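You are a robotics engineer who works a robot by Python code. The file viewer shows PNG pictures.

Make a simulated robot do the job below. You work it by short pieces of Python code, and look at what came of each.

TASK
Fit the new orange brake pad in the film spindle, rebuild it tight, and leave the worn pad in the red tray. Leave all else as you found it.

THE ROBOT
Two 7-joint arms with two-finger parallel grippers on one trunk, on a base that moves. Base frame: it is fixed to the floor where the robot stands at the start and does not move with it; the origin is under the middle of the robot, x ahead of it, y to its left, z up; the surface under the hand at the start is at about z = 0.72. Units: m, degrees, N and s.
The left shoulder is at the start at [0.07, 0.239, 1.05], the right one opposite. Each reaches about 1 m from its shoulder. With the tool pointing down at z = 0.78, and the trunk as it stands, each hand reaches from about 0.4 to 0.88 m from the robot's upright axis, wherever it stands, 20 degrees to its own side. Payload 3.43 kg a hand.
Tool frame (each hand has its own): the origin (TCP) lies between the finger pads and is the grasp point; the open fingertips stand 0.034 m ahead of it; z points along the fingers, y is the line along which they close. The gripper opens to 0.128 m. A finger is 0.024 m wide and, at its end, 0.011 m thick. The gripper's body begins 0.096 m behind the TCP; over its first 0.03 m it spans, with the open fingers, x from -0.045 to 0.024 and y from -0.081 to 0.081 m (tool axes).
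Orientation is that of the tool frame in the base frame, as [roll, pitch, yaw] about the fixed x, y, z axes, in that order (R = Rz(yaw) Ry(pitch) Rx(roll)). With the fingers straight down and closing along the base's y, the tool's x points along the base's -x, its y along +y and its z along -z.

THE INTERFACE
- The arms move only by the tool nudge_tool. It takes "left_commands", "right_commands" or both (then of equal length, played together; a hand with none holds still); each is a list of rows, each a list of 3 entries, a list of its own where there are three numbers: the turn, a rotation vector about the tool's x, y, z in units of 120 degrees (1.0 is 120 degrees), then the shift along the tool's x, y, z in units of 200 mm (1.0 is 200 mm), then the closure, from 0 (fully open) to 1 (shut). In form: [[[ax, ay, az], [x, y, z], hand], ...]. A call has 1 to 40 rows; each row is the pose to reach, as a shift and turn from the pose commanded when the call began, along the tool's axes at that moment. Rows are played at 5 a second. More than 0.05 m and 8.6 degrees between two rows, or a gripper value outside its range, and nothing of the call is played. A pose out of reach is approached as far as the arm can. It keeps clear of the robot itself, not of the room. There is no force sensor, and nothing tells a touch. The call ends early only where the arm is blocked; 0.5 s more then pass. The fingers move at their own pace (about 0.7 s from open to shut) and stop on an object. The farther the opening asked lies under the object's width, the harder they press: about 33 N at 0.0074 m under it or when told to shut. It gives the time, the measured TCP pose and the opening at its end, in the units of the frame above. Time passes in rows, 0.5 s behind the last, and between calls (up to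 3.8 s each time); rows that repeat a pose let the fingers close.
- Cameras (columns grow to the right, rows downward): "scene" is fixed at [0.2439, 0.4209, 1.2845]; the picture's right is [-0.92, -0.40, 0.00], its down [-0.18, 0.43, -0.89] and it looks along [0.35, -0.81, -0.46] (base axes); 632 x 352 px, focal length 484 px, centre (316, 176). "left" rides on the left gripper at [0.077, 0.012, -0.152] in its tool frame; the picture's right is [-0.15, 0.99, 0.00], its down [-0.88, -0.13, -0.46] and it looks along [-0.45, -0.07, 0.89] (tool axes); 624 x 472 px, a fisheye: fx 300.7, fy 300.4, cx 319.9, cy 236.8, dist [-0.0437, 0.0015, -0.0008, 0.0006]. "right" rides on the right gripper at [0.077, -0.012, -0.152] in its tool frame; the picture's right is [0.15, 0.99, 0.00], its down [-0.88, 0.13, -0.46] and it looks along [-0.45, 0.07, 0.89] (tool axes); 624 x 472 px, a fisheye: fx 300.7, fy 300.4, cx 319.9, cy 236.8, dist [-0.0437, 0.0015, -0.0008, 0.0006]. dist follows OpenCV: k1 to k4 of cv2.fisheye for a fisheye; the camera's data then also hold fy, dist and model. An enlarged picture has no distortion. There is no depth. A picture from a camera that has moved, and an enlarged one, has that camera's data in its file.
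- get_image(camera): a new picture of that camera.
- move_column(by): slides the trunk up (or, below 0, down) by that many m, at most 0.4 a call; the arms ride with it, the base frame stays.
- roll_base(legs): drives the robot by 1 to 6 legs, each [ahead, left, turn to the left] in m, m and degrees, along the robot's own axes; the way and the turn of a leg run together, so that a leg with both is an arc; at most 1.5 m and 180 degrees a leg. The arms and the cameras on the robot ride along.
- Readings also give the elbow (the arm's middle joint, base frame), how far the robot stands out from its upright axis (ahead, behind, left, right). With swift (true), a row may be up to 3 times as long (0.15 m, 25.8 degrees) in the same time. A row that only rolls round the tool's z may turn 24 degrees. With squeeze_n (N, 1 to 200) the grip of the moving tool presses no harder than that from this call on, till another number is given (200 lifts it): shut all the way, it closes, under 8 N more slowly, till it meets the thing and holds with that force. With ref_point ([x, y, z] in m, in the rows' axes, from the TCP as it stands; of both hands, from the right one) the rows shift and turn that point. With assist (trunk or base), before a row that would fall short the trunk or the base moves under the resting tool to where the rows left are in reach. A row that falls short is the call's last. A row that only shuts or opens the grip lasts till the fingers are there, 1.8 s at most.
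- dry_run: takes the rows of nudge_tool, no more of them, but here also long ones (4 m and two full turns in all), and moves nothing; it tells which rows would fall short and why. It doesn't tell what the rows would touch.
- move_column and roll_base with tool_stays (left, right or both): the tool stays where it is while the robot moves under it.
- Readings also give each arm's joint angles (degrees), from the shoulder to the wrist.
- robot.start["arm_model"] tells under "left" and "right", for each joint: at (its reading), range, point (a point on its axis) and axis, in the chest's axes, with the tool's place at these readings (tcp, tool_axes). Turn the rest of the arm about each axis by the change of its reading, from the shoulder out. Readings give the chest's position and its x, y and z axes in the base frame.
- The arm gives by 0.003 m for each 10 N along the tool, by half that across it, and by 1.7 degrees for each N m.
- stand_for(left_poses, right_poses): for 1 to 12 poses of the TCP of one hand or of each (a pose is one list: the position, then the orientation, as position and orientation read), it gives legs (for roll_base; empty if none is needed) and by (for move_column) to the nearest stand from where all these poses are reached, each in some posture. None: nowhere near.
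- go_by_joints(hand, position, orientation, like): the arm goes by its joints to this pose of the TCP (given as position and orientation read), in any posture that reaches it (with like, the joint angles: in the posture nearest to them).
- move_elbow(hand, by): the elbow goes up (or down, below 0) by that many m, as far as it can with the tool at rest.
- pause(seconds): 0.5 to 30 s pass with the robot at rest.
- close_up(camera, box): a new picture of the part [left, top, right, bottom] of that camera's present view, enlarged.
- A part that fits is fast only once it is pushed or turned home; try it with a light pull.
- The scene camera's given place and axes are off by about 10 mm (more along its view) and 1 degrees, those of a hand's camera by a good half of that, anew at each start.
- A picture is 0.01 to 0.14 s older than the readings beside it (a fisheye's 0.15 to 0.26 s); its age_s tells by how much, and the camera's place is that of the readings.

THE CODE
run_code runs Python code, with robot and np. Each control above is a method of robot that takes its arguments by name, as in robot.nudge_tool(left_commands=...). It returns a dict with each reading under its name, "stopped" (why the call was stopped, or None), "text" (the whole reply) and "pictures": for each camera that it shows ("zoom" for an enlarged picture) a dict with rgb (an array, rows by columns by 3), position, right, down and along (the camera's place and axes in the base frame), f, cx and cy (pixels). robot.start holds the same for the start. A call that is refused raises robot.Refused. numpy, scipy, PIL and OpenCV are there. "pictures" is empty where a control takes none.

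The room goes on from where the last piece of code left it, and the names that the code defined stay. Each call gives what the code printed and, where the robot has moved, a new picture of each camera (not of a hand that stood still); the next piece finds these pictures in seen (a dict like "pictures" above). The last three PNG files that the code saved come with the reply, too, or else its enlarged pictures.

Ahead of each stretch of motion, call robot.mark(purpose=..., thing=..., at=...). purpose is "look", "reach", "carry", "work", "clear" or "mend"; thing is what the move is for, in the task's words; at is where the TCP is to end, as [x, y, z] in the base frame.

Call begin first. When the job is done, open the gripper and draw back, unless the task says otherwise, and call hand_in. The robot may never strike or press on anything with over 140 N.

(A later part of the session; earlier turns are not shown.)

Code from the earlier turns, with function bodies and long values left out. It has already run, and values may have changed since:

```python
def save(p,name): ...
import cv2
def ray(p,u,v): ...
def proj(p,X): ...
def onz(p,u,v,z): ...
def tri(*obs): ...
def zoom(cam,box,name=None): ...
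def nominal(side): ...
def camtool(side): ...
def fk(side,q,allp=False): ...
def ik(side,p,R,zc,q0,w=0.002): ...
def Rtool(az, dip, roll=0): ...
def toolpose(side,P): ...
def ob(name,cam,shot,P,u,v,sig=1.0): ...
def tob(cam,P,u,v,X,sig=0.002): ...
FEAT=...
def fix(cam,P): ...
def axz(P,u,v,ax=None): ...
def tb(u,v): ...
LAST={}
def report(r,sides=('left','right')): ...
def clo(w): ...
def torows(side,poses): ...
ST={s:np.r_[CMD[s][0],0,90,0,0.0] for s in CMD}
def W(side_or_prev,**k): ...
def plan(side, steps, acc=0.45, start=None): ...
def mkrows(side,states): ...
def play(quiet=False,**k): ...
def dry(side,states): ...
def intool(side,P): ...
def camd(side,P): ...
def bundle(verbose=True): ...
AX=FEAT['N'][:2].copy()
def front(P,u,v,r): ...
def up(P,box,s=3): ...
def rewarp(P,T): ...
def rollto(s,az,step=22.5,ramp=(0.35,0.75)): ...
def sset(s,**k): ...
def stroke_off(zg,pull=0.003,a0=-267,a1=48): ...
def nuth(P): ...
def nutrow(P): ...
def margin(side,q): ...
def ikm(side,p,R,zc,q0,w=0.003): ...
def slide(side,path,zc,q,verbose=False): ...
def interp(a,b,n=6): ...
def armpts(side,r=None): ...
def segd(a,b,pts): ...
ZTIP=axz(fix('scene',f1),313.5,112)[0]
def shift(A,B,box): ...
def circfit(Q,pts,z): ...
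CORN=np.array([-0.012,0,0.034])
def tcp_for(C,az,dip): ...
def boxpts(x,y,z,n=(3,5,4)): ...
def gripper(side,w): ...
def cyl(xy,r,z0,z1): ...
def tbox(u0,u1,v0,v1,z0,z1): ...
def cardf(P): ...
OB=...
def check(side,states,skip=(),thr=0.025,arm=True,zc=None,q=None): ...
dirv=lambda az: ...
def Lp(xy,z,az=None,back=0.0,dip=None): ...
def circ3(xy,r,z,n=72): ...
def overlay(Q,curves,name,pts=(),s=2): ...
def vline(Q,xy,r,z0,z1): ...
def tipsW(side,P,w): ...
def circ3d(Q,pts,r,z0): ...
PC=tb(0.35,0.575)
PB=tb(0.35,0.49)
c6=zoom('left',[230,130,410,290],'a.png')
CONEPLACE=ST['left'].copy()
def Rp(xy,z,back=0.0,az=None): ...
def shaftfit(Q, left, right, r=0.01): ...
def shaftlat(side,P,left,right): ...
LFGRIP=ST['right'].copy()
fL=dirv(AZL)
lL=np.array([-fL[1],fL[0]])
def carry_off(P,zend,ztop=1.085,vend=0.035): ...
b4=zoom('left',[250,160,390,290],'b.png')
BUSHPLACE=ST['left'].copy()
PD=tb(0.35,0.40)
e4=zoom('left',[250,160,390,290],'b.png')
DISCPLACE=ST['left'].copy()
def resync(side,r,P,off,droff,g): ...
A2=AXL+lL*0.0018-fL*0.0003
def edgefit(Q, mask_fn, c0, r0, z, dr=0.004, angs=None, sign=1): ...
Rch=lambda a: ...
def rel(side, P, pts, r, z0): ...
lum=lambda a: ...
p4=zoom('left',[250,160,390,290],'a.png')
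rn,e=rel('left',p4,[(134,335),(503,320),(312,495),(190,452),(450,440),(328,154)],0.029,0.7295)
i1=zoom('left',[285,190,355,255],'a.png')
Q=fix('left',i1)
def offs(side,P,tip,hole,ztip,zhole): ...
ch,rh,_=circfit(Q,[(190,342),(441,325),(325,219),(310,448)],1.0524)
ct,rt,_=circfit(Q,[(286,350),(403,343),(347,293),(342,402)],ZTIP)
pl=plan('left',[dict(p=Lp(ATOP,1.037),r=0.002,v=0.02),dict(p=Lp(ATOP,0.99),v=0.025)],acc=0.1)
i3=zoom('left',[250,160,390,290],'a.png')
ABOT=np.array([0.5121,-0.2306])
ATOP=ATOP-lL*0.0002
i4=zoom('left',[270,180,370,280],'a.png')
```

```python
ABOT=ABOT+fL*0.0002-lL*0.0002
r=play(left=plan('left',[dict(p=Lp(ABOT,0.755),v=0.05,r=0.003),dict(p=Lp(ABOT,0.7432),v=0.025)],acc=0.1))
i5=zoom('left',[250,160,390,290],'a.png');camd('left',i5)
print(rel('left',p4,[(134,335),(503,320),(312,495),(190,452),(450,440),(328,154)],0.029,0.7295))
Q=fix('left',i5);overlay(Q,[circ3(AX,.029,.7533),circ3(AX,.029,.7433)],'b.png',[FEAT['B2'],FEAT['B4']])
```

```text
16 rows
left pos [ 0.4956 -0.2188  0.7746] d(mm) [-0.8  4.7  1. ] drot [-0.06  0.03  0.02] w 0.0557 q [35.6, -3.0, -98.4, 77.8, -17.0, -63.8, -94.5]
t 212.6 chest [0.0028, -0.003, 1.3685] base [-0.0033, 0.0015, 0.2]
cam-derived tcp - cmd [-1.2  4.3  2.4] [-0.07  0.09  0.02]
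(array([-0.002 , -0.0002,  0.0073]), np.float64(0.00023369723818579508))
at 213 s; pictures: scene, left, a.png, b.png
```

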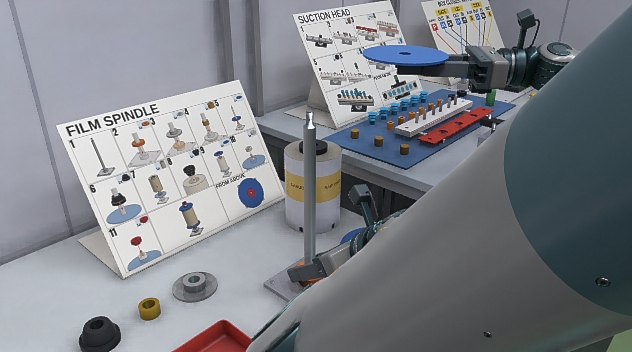

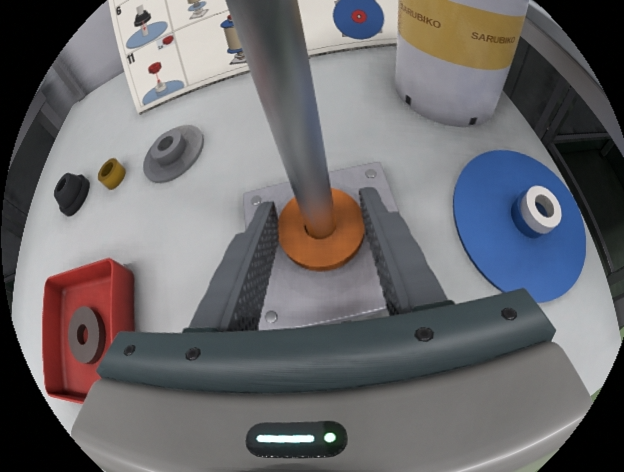

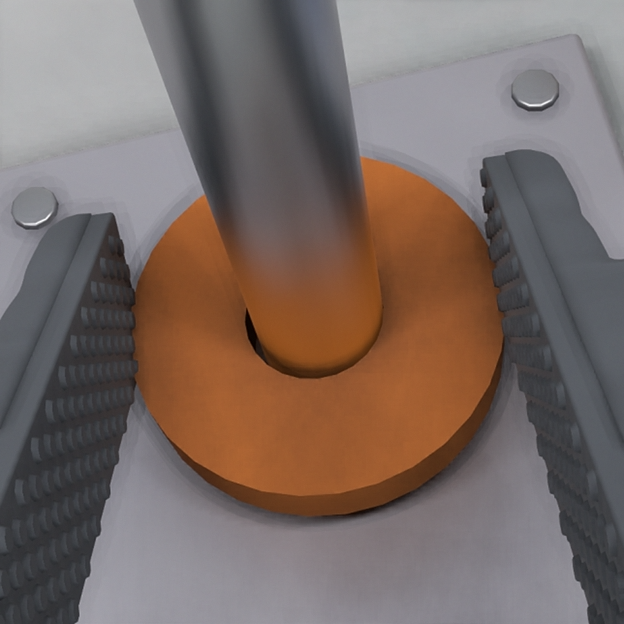

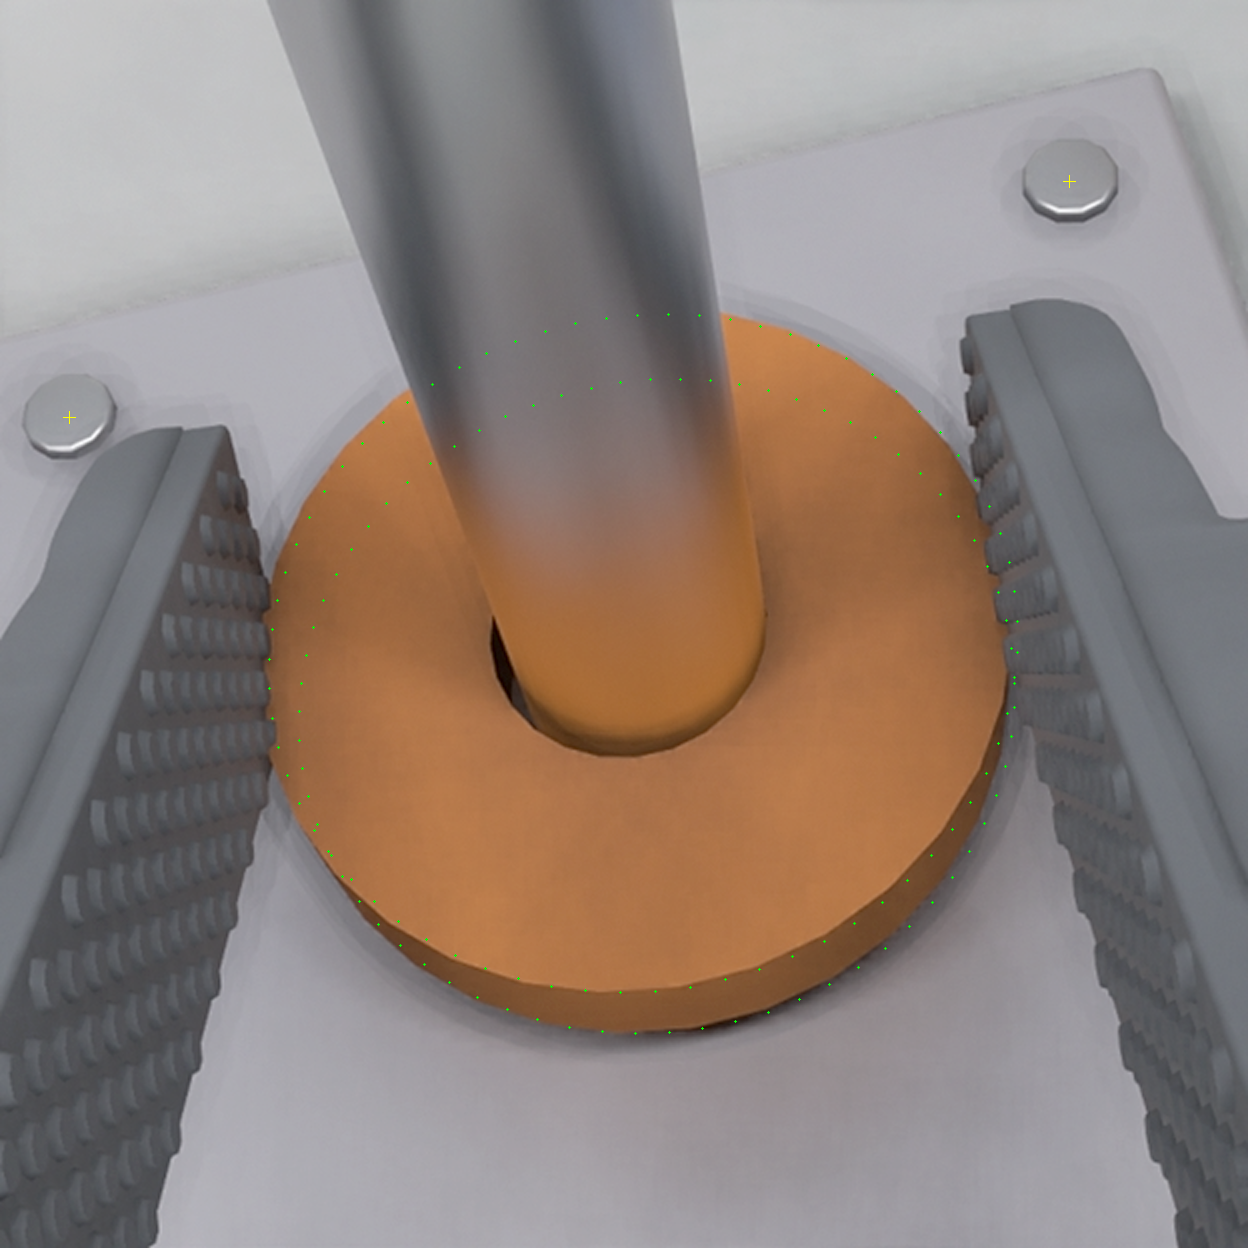

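```python
DOFF=np.array([-0.0002,-0.0013])
robot.mark(purpose='clear',thing='new orange brake pad',at=Lp(ABOT,0.79,back=0.085).tolist())
r=play(left=[sset(ST['left'],w=0.08,d=[0,0,0.0005])],quiet=True)
i6=zoom('left',[250,160,390,290],'c.png')
OB['boss']=cyl(AX,.029,.73,.7533)
G=DISCPLACE[:3]+[*DOFF,0]
robot.mark(purpose='reach',thing='brake disc, by its boss',at=G.tolist())
pl=plan('left',[dict(p=Lp(ABOT,0.765,back=0.012),r=0.012,v=0.1),dict(p=Lp(ABOT,0.795,back=0.09),r=0.035),dict(p=Lp(PD,0.80,back=0.19),w=0.066,r=0.05),dict(p=G+[*(-0.015*fL),0.04],r=0.02),dict(p=G,v=0.05,hold=1)],acc=0.35)
check('left',pl);dry('left',pl)
r=play(left=pl)
j1=zoom('left',[250,160,390,290],'a.png');camd('left',j1)
def match(ref,cur,box,lim=60):
    g=lambda P:cv2.GaussianBlur(cv2.cvtColor(P['rgb'],cv2.COLOR_RGB2GRAY).astype(np.float32),(0,0),1.2)
    gr=lambda a:np.sqrt(np.hypot(cv2.Sobel(a,-1,1,0),cv2.Sobel(a,-1,0,1)))
    A=gr(g(ref))[box[1]:box[3],box[0]:box[2]];x0=max(0,box[0]-lim);y0=max(0,box[1]-lim);B=gr(g(cur))[y0:box[3]+lim,x0:box[2]+lim]
    m=cv2.matchTemplate(B,A,cv2.TM_CCOEFF_NORMED);_,mx,_,(x,y)=cv2.minMaxLoc(m)
    return x+x0-box[0],y+y0-box[1],round(mx,2)
def px2w(side,P,c,d,z):
    Q=fix(side,P);return onz(Q,c[0]+d[0],c[1]+d[1],z)[:2]-onz(Q,*c,z)[:2]
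d=match(e4,j1,(215,180,415,460));dw=px2w('left',j1,(312,302),d,0.739);print(d,dw@fL,dw@lL)
```

```text
left 17 rows; near: {('finger', 'plate'): (0.0197, 0), ('finger', 'boss'): (0.0082, 0), ('finger', 'table'): (0.0065, 15), ('finger', 'disc2'): (0.001, 15)} ik err 0.0 q end [ 45.  -1. -95.  55.  -8. -37. -96.]
every row is in reach
17 rows
left pos [ 0.6812 -0.1311  0.7561] d(mm) [-1.8  4.7  0.2] drot [ 0.17 -0.08 -0.16] w 0.0661 q [45.3, 0.5, -93.9, 56.9, -8.5, -37.5, -97.1]
t 217.4 chest [0.0031, -0.0025, 1.3685] base [-0.0033, 0.0015, 0.2]
cam-derived tcp - cmd [-2.1  4.1  0.1] [ 0.22 -0.02 -0.17]
(-3, -11, 0.93) 0.0019204506714771555 0.0002710551131176736
at 217 s; pictures: scene, left, c.png, a.png
```

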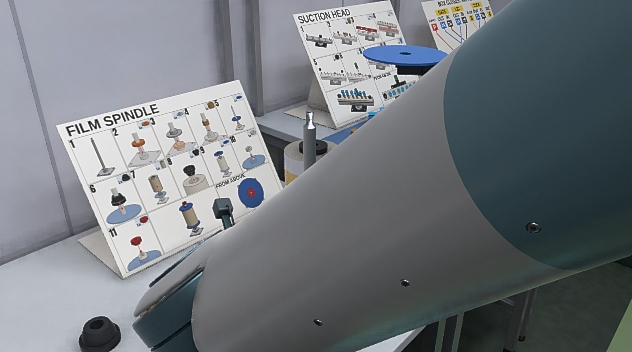

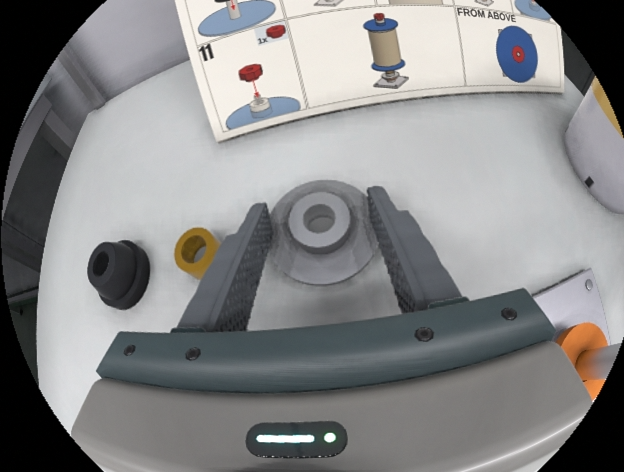

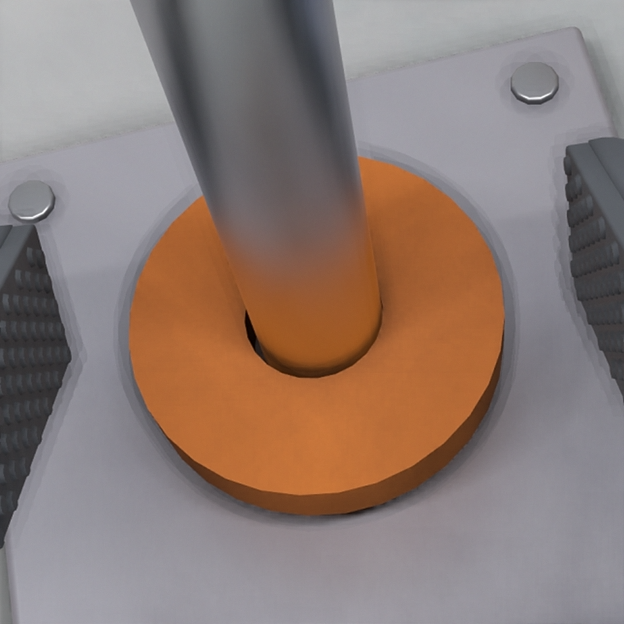

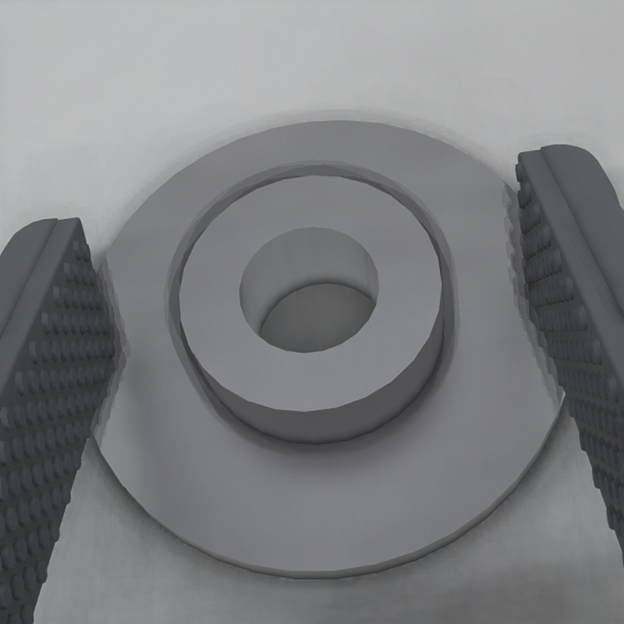

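```python
s=sset(ST['left'],d=[*(fL*0.0023+lL*0.0002),0.0005],w=0.054)
r=play(left=[s,s,s,sset(s,w=0)],quiet=True);print(LAST['left_grip_width'])
j2=zoom('left',[250,160,390,290],'b.png');camd('left',j2);print(match(e4,j2,(215,180,415,460)))
assert 0.037<LAST['left_grip_width']<0.042
def carry_on(AT,zstop,zpass):
    c=ST['left'][:3]+Rtool(*ST['left'][3:6])@CORN;P=c[:2]-0.002*fL
    return plan('left',[dict(p=Lp(P,c[2]+0.03),v=0.1,r=0.01),dict(p=Lp(P,0.87),r=0.07),dict(p=Lp(AT+0.45*(P-AT),zpass+0.004),r=0.055),dict(p=Lp(AT,zpass),r=0.018,v=0.15),dict(p=Lp(AT,zstop),v=0.04,hold=1)],acc=0.3)
AT=ATOP+fL*0.0003
pl=carry_on(AT,1.0435,1.09);check('left',pl,skip=('disc2',));dry('left',pl)
robot.mark(purpose='carry',thing='brake disc onto the shaft',at=Lp(ABOT,0.76).tolist())
r=play(left=pl)
j3=zoom('left',[285,185,355,250],'a.png');camd('left',j3)
```

```text
0.0393
cam-derived tcp - cmd [-2.2  4.3 -1.2] [ 0.17 -0.07 -0.31]
(0, 5, 0.86)
left 21 rows; near: {('finger', 'table'): (0.0128, 0), ('body', 'shaft'): (0.0225, 8), ('finger', 'shaft'): (0.0043, 20)} ik err 0.0 q end [ 63.  -5. -93. 112.  13. -97. -97.]
every row is in reach
21 rows
left pos [ 0.4969 -0.2197  1.0743] d(mm) [1.7 3.6 0.4] drot [ 0.35  0.17 -0.09] w 0.0393 q [63.7, -4.5, -92.9, 113.6, 13.0, -97.2, -96.8]
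t 223.5 chest [0.0023, -0.0034, 1.3676] base [-0.0033, 0.0015, 0.2]
cam-derived tcp - cmd [1.  4.4 0.4] [ 0.32  0.17 -0.15]
at 224 s; pictures: scene, right, left, b.png, a.png
```

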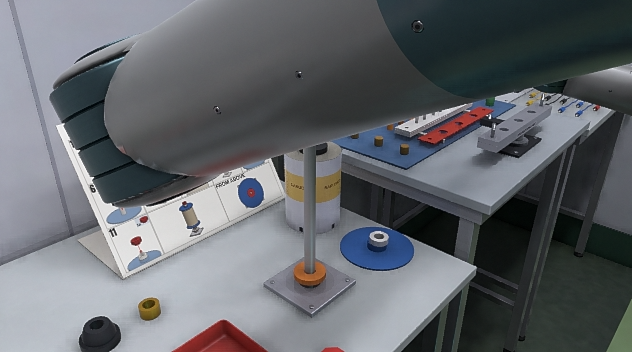

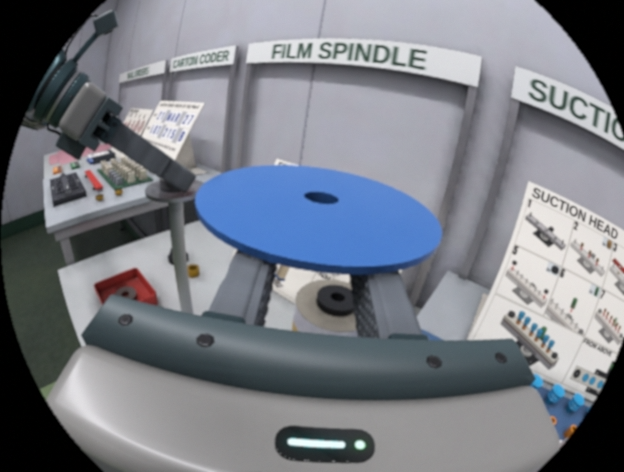

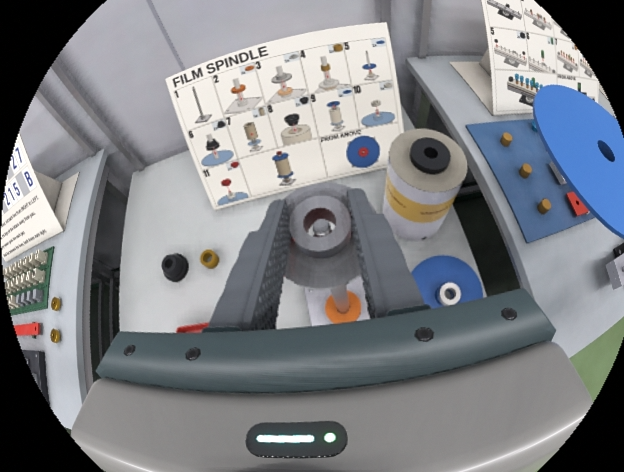

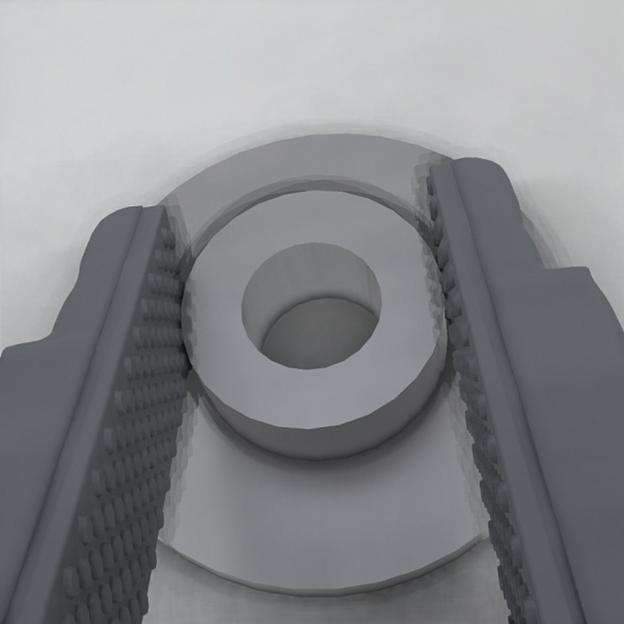

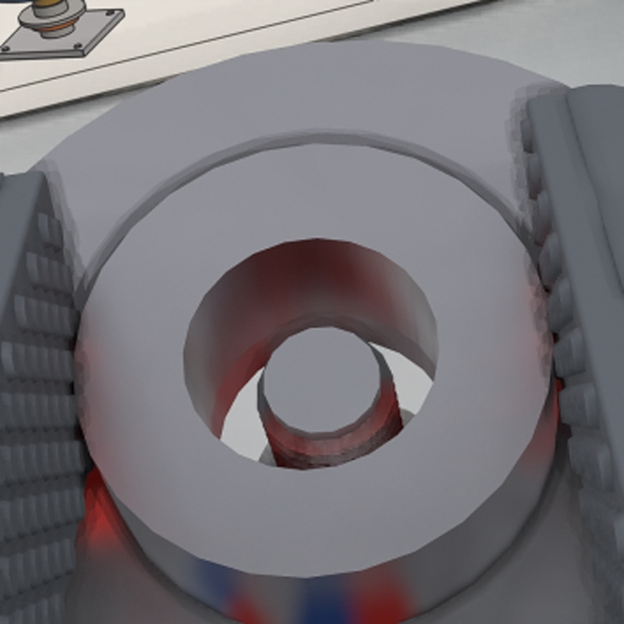

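```python
def centre_fix(side,P,hole,tip,zh):
    Q=fix(side,P);ch,rh,_=circfit(Q,hole,zh);ct,rt,_=circfit(Q,tip,ZTIP);f=dirv(ST[side][3])
    print('r',round(rh,5),round(rt,5),'ahead',round((ct-ch)@f,4),'left',round((ct-ch)@[-f[1],f[0]],4));return ct-ch
d=centre_fix('left',j3,[(183,358),(437,346),(318,238),(305,470)],[(264,383),(381,377),(325,326),(320,433)],1.0572)
assert np.linalg.norm(d)<0.003
DB=ABOT-ATOP-lL*0.0004;print(DB)
def slide_down(AT,zend,v=0.07):
    return plan('left',[dict(p=Lp(AT,1.040),r=0.001,v=0.02),dict(p=Lp(AT,1.005),v=0.03,r=0.005),dict(p=Lp(AT+DB*(1.03-zend)/0.287,zend+0.012),v=v,r=0.004),dict(p=Lp(AT+DB*(1.03-zend)/0.287,zend),v=0.025)],acc=0.12)
AT=AT+d;print(AT)
r=play(left=slide_down(AT,0.7580))
j4=zoom('left',[250,160,390,290],'a.png');camd('left',j4)
Q=fix('left',j4);overlay(Q,[circ3(AX,.02,.773),circ3(AX,.04,.7583)],'b.png',[FEAT['B2'],FEAT['B4']])
```

```text
r 0.01061 0.00498 ahead -0.0003 left -0.0005
[ 0.0013 -0.0007]
[ 0.5105 -0.231 ]
27 rows
left pos [ 0.4958 -0.2196  0.7902] d(mm) [-0.1  4.7  1.8] drot [ 0.15  0.04 -0.24] w 0.0393 q [44.8, -4.5, -109.9, 80.8, -9.9, -68.2, -84.6]
t 229.4 chest [0.0022, -0.0035, 1.3676] base [-0.0033, 0.0015, 0.2]
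cam-derived tcp - cmd [-1.2  3.8  1.4] [ 0.18 -0.01 -0.18]
at 229 s; pictures: scene, left, a.png, b.png
```

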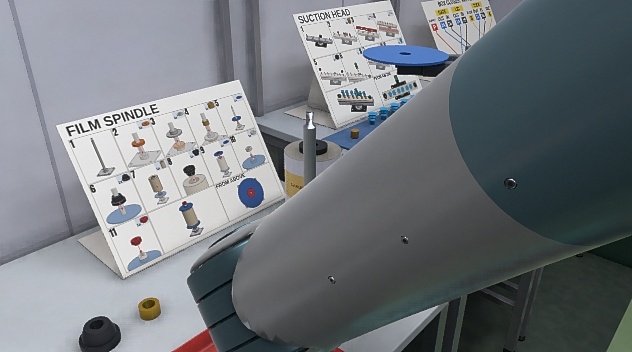

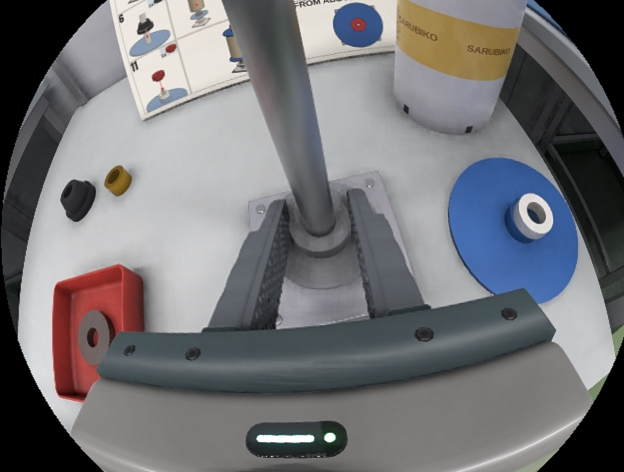

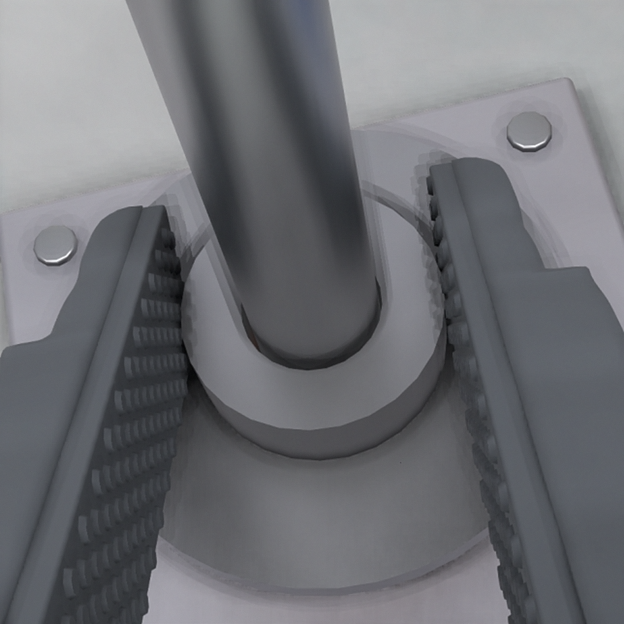

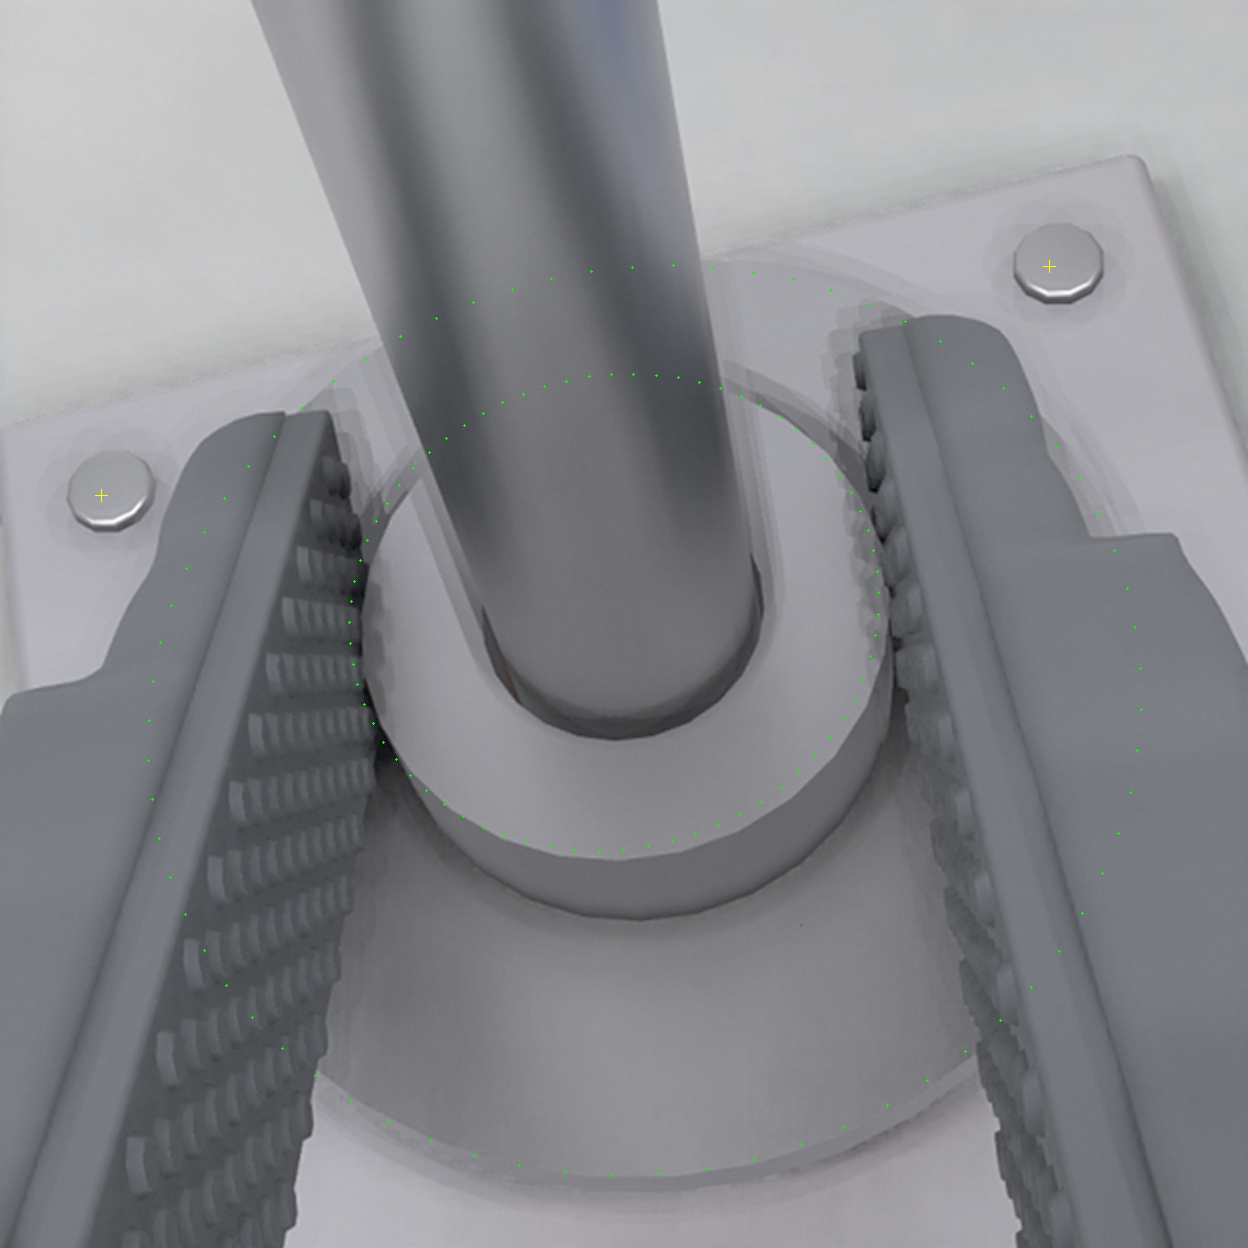

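```python
def leave_and_fetch(G,P,w,wopen,thing,what):
    c=ST['left'][:3]+Rtool(*ST['left'][3:6])@CORN;A=c[:2]-0.002*fL
    robot.mark(purpose='clear',thing=what,at=Lp(A,c[2]+0.05,back=0.09).tolist())
    play(left=[sset(ST['left'],w=wopen,d=[0,0,0.001])],quiet=True)
    z=zoom('left',[250,160,390,290],'c.png')
    robot.mark(purpose='reach',thing=thing,at=G.tolist())
    pl=plan('left',[dict(p=Lp(A,c[2]+0.022,back=0.012),r=0.012,v=0.1),dict(p=Lp(A,c[2]+0.045,back=0.09),r=0.035),dict(p=Lp(P,0.82,back=0.15),w=w,r=0.06),dict(p=G+[*(-0.015*fL),0.05],r=0.025),dict(p=G,v=0.05,hold=1)],acc=0.35)
    check('left',pl);dry('left',pl)
    play(left=pl);return z
OB.pop('disc2');OB['disc']=cyl(AX,.04,.7533,.7583);OB['boss']=cyl(AX,.02,.73,.773)
G=BUSHPLACE[:3]+[*(DOFF+fL*0.002),-0.001]
j5=leave_and_fetch(G,PB,0.058,0.06,'brass bush','brake disc')
o1=zoom('left',[250,160,390,290],'a.png');camd('left',o1)
d=match(b4,o1,(215,190,410,455));dw=px2w('left',o1,(310,297),d,0.739);print(d,dw@fL,dw@lL)
```

```text
left 20 rows; near: {('finger', 'shaft'): (0.0162, 1), ('finger', 'boss'): (0.0063, 0), ('finger', 'disc'): (0.0062, 0), ('finger', 'cone'): (0.0162, 19), ('finger', 'bush'): (0.0107, 16), ('finger', 'table'): (0.0045, 18), ('body', 'trayF'): (0.0227, 19), ('body', 'trayR'): (0.0227, 19)} ik err 0.0 q end [  53.    7. -108.   59.   -8.  -33.  -82.]
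every row is in reach
20 rows
left pos [ 0.7126 -0.0472  0.7554] d(mm) [-1.6  4.4  1.5] drot [ 0.18  0.25 -0.22] w 0.0585 q [53.4, 7.9, -107.2, 60.4, -7.2, -33.1, -83.5]
t 235.1 chest [0.0029, -0.0015, 1.3702] base [-0.0033, 0.0015, 0.2]
cam-derived tcp - cmd [-1.8  5.4  1.3] [ 0.17  0.21 -0.16]
(-1, 3, 0.85) -0.0004767992651257049 0.00019756405233374685
at 235 s; pictures: scene, left, c.png, a.png
```

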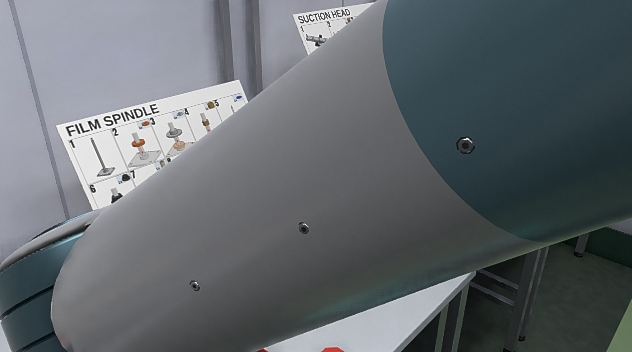

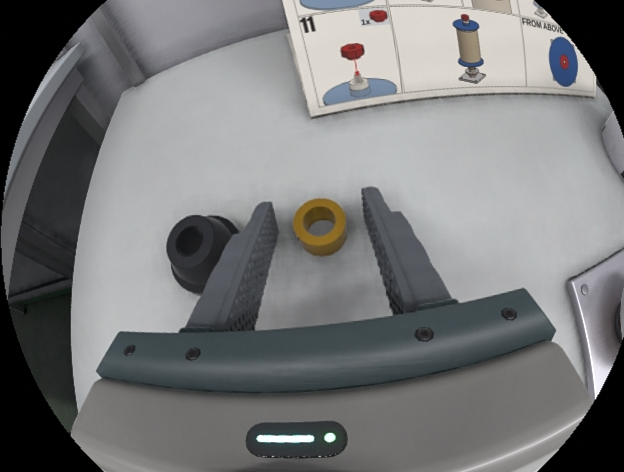

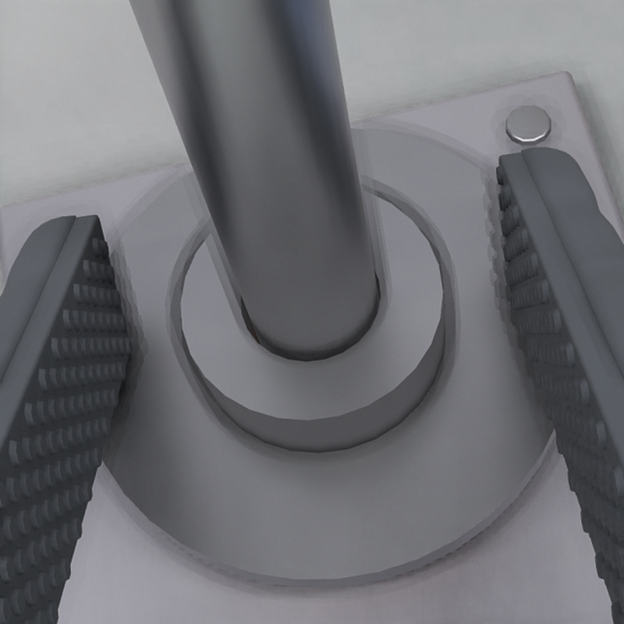

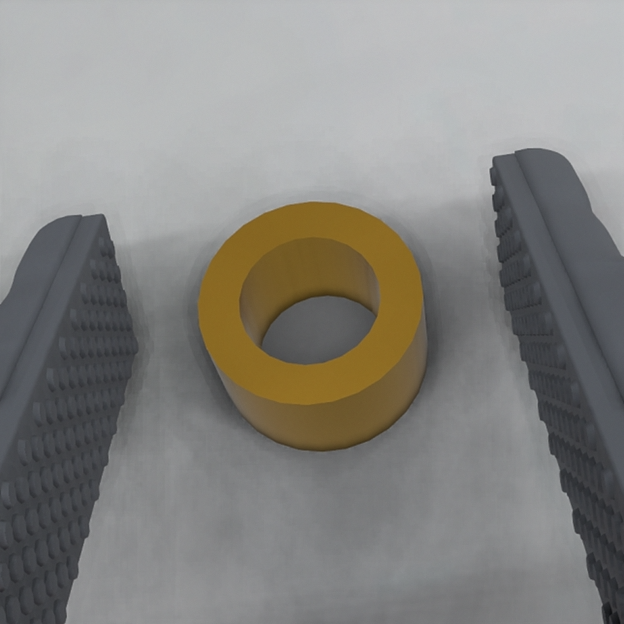

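```python
r=play(left=[sset(ST['left'],w=0)],quiet=True);print(LAST['left_grip_width'])
o2=zoom('left',[250,160,390,290],'b.png');camd('left',o2);print(match(b4,o2,(215,190,410,455)))
assert 0.030<LAST['left_grip_width']<0.036
OB.pop('bush');AT=AT+fL*0.0002
pl=carry_on(AT,1.042,1.088);check('left',pl);dry('left',pl)
robot.mark(purpose='carry',thing='brass bush onto the shaft',at=Lp(ABOT,0.778).tolist())
r=play(left=pl)
o3=zoom('left',[285,185,355,250],'a.png');camd('left',o3)
```

```text
0.033
cam-derived tcp - cmd [-2.4  3.3  2.3] [ 0.32  0.38 -0.22]
(0, 2, 0.92)
left 23 rows; near: {('finger', 'table'): (0.01, 0), ('finger', 'shaft'): (0.0038, 22)} ik err 0.0 q end [  76.   -8. -104.  112.   21.  -92.  -81.]
every row is in reach
23 rows
left pos [ 0.4951 -0.2189  1.0733] d(mm) [0.2 4.8 0.9] drot [ 0.18  0.25 -0.22] w 0.033 q [78.3, -6.7, -104.8, 114.1, 22.7, -91.9, -79.3]
t 241.7 chest [0.0031, -0.0025, 1.3662] base [-0.0033, 0.0015, 0.2]
cam-derived tcp - cmd [-1.8  5.8  1.7] [ 0.24  0.28 -0.2 ]
at 242 s; pictures: scene, left, b.png, a.png
```

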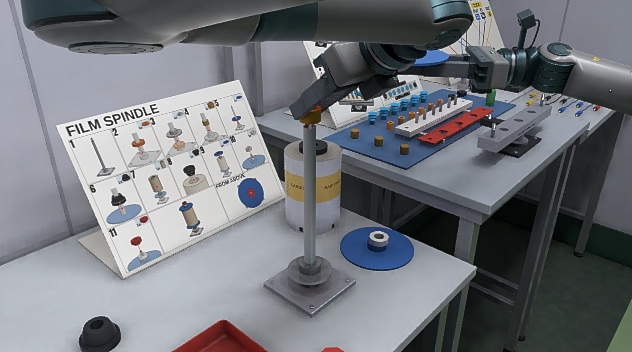

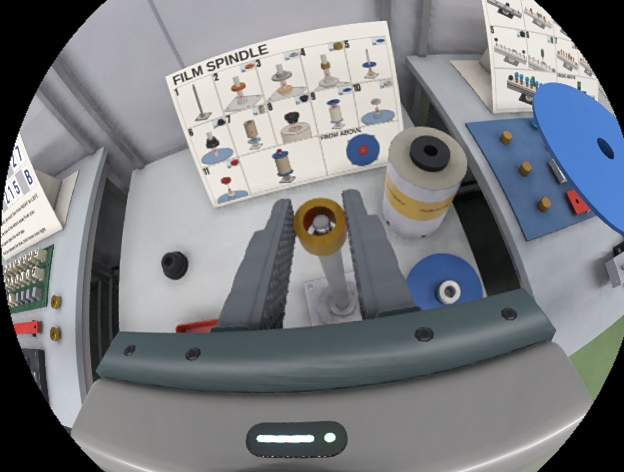

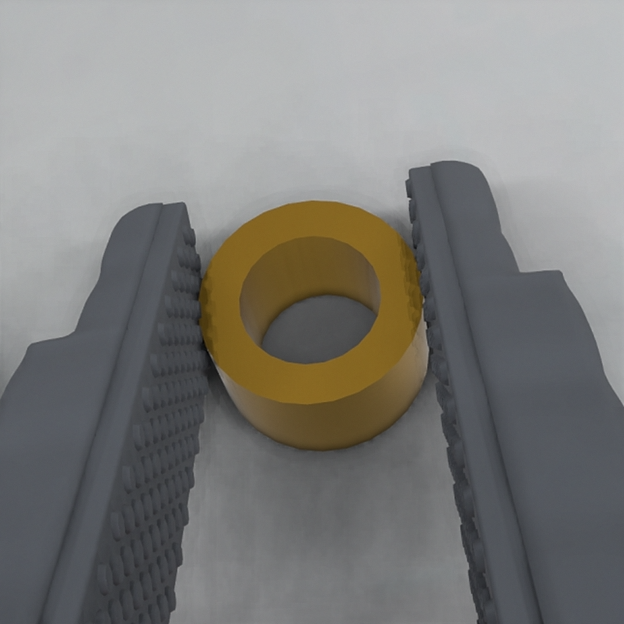

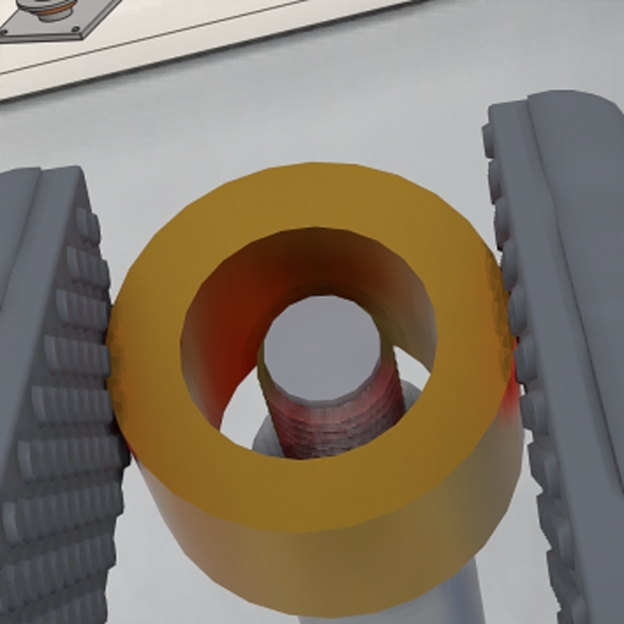

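```python
d=centre_fix('left',o3,[(180,347),(437,335),(315,226),(303,459)],[(264,352),(381,345),(325,294),(320,401)],1.0575)
assert np.linalg.norm(d)<0.003
AT=AT+d;print(AT)
r=play(left=slide_down(AT,0.7765))
o4=zoom('left',[250,160,390,290],'a.png');camd('left',o4)
Q=fix('left',o4);overlay(Q,[circ3(AX,.017,.793),circ3(AX,.02,.773)],'b.png',[FEAT['B2'],FEAT['B4']])
```

```text
r 0.01069 0.00502 ahead 0.0017 left -0.0008
[ 0.5119 -0.2326]
26 rows
left pos [ 0.4964 -0.2194  0.8075] d(mm) [-0.9  6.4  0.6] drot [ 0.14  0.16 -0.02] w 0.033 q [53.7, -8.0, -120.1, 83.2, -2.0, -71.1, -74.5]
t 247.5 chest [0.0024, -0.0023, 1.3687] base [-0.0033, 0.0016, 0.2]
cam-derived tcp - cmd [-2.3  4.7  1.7] [ 0.24  0.21 -0.08]
at 247 s; pictures: scene, left, a.png, b.png
```

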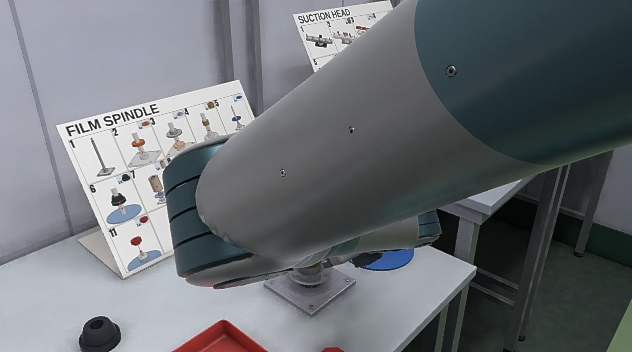

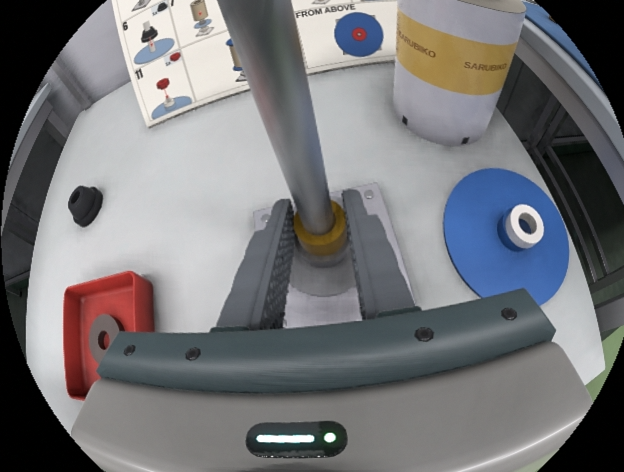

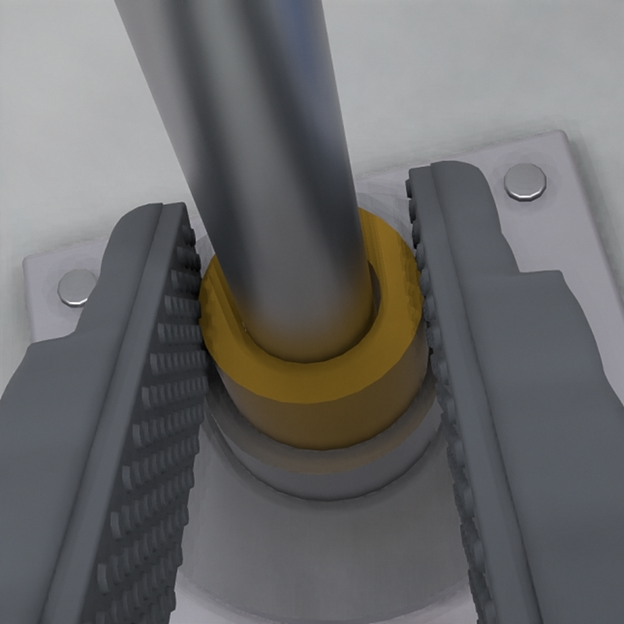

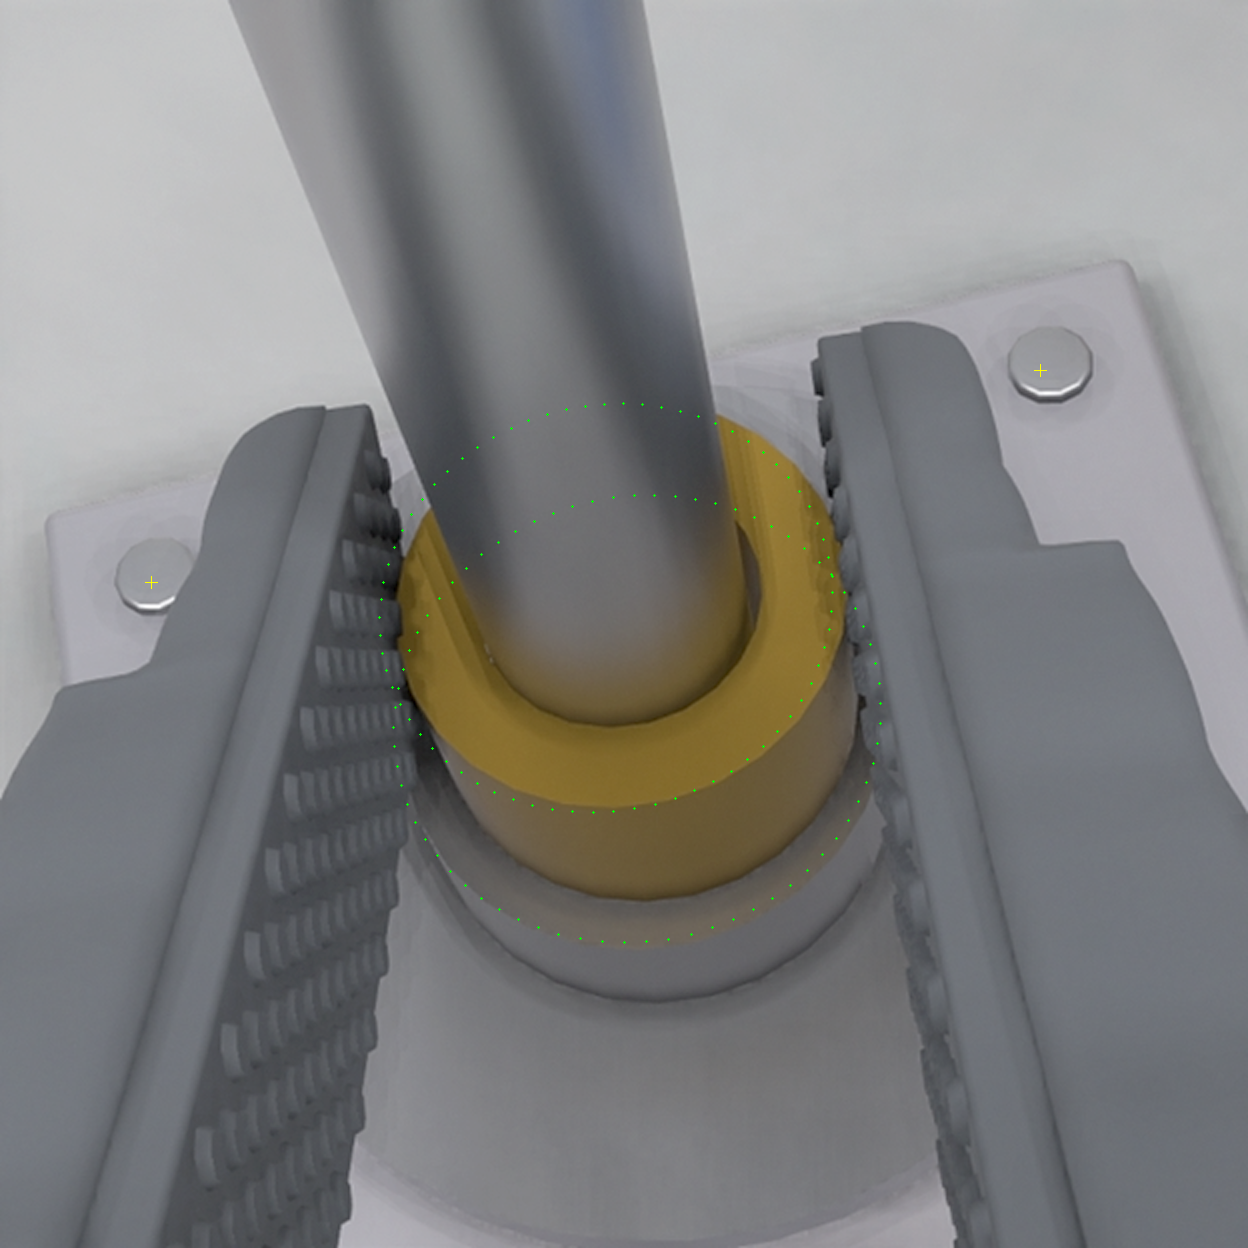

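```python
OB['bushon']=cyl(AX,.017,.773,.793)
G=CONEPLACE[:3]+[0.0008,-0.0022,0.0003]
o5=leave_and_fetch(G,PC,0.082,0.056,'lower cone','brass bush')
q1=zoom('left',[230,130,410,290],'a.png');camd('left',q1)
d=match(c6,q1,(190,210,440,520));dw=px2w('left',q1,(300,305),d,0.75);print(d,dw@fL,dw@lL)
o6=zoom('scene',[270,240,350,305],'b.png')
```

```text
left 22 rows; near: {('finger', 'shaft'): (0.0134, 1), ('finger', 'boss'): (0.0107, 0), ('finger', 'disc'): (0.0247, 0), ('finger', 'bushon'): (0.0064, 0), ('finger', 'cone'): (0.0066, 18), ('finger', 'table'): (0.0018, 20), ('body', 'trayF'): (0.0198, 20), ('body', 'trayL'): (0.0209, 20)} ik err 0.0 q end [  59.   11. -120.   58.  -14.  -27.  -65.]
every row is in reach
22 rows
left pos [0.7392 0.0326 0.7521] d(mm) [-2.   3.9  0.9] drot [0.07 0.3  0.12] w 0.0819 q [59.3, 12.6, -118.5, 60.1, -12.9, -27.8, -67.1]
t 253.6 chest [0.0032, -0.0005, 1.3675] base [-0.0033, 0.0015, 0.2]
cam-derived tcp - cmd [-2.1  5.2  1.2] [0.24 0.33 0.33]
(-1, -1, 0.88) 0.00024576462181945084 0.00017072125307170162
at 254 s; pictures: scene, left, c.png, a.png, b.png
```

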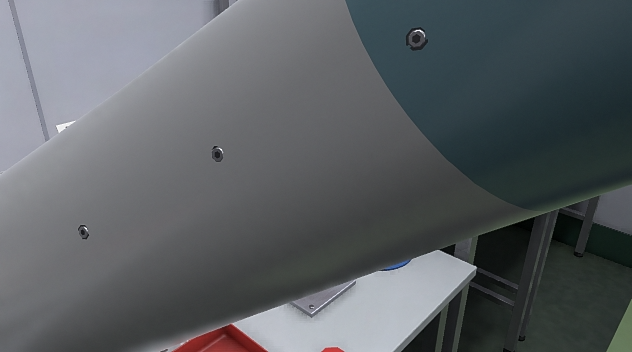

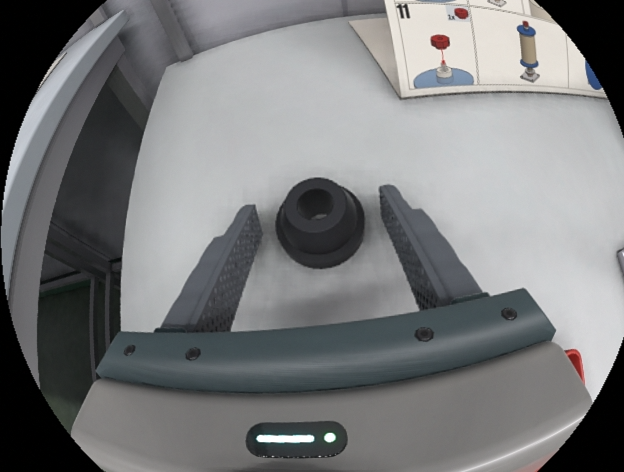

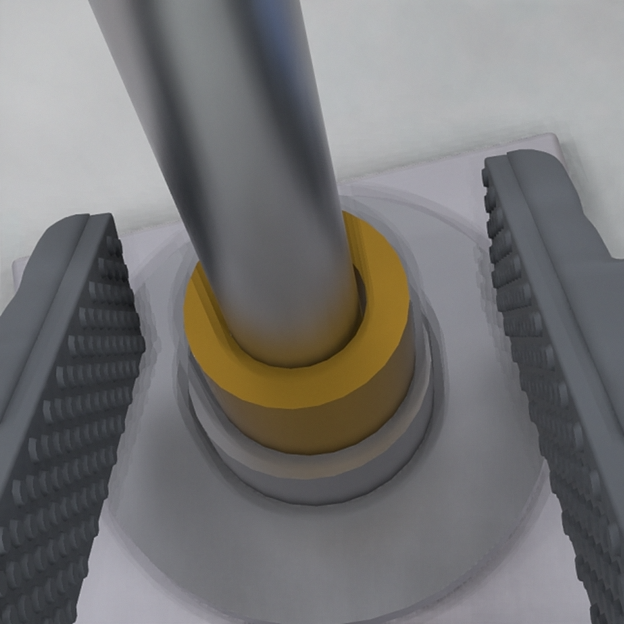

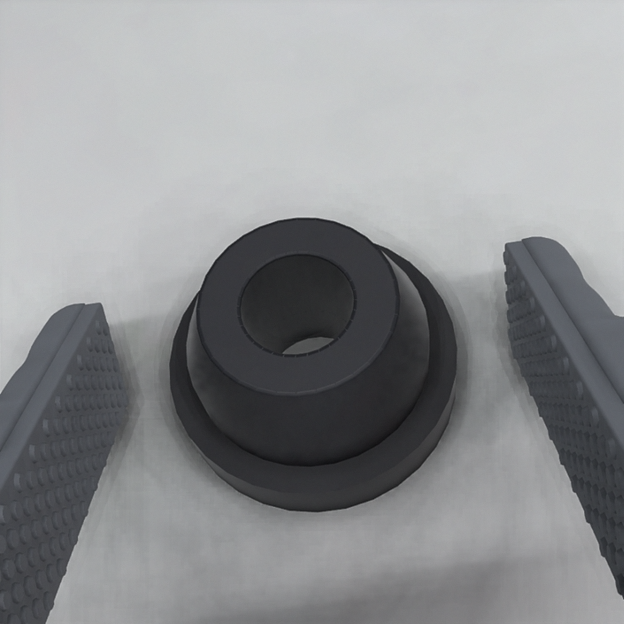

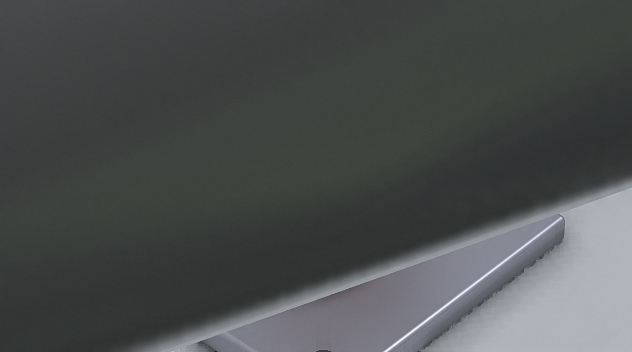

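```python
RT=LFGRIP[:2]+np.array([-0.0003,-0.0005])
robot.mark(purpose='carry',thing='lower flange onto the shaft',at=LFGRIP[:3].tolist())
pl=plan('right',[dict(xy=RT,z=1.083,r=0.012,v=0.15),dict(z=1.06,v=0.05,hold=1)],acc=0.25);check('right',pl);dry('right',pl)
r=play(right=pl)
t1=zoom('right',[230,160,410,340],'a.png');camd('right',t1)
Q=fix('right',t1);overlay(Q,[*vline(Q,AX,.01,.8,1.026),*vline(Q,AX,.006,1.033,1.052)],'b.png')
```

```text
right 13 rows; near: {('finger', 'shaft'): (0.0064, 10)} ik err 0.01 q end [ -22.    5.    9.  133. -125.   31.  -41.]
every row is in reach
13 rows
right pos [ 0.4898 -0.2325  1.0622] d(mm) [-3.4  1.1  2.2] drot [ 0.09 -0.03  0.1 ] w 0.0387 q [-21.9, 6.5, 8.0, 134.2, -127.9, 29.4, -38.4]
t 257.1 chest [0.0035, -0.0005, 1.3673] base [-0.0033, 0.0015, 0.2]
cam-derived tcp - cmd [-0.8 -1.2  0.6] [-0.01 -0.01  0.06]
at 257 s; pictures: scene, right, a.png, b.png
```

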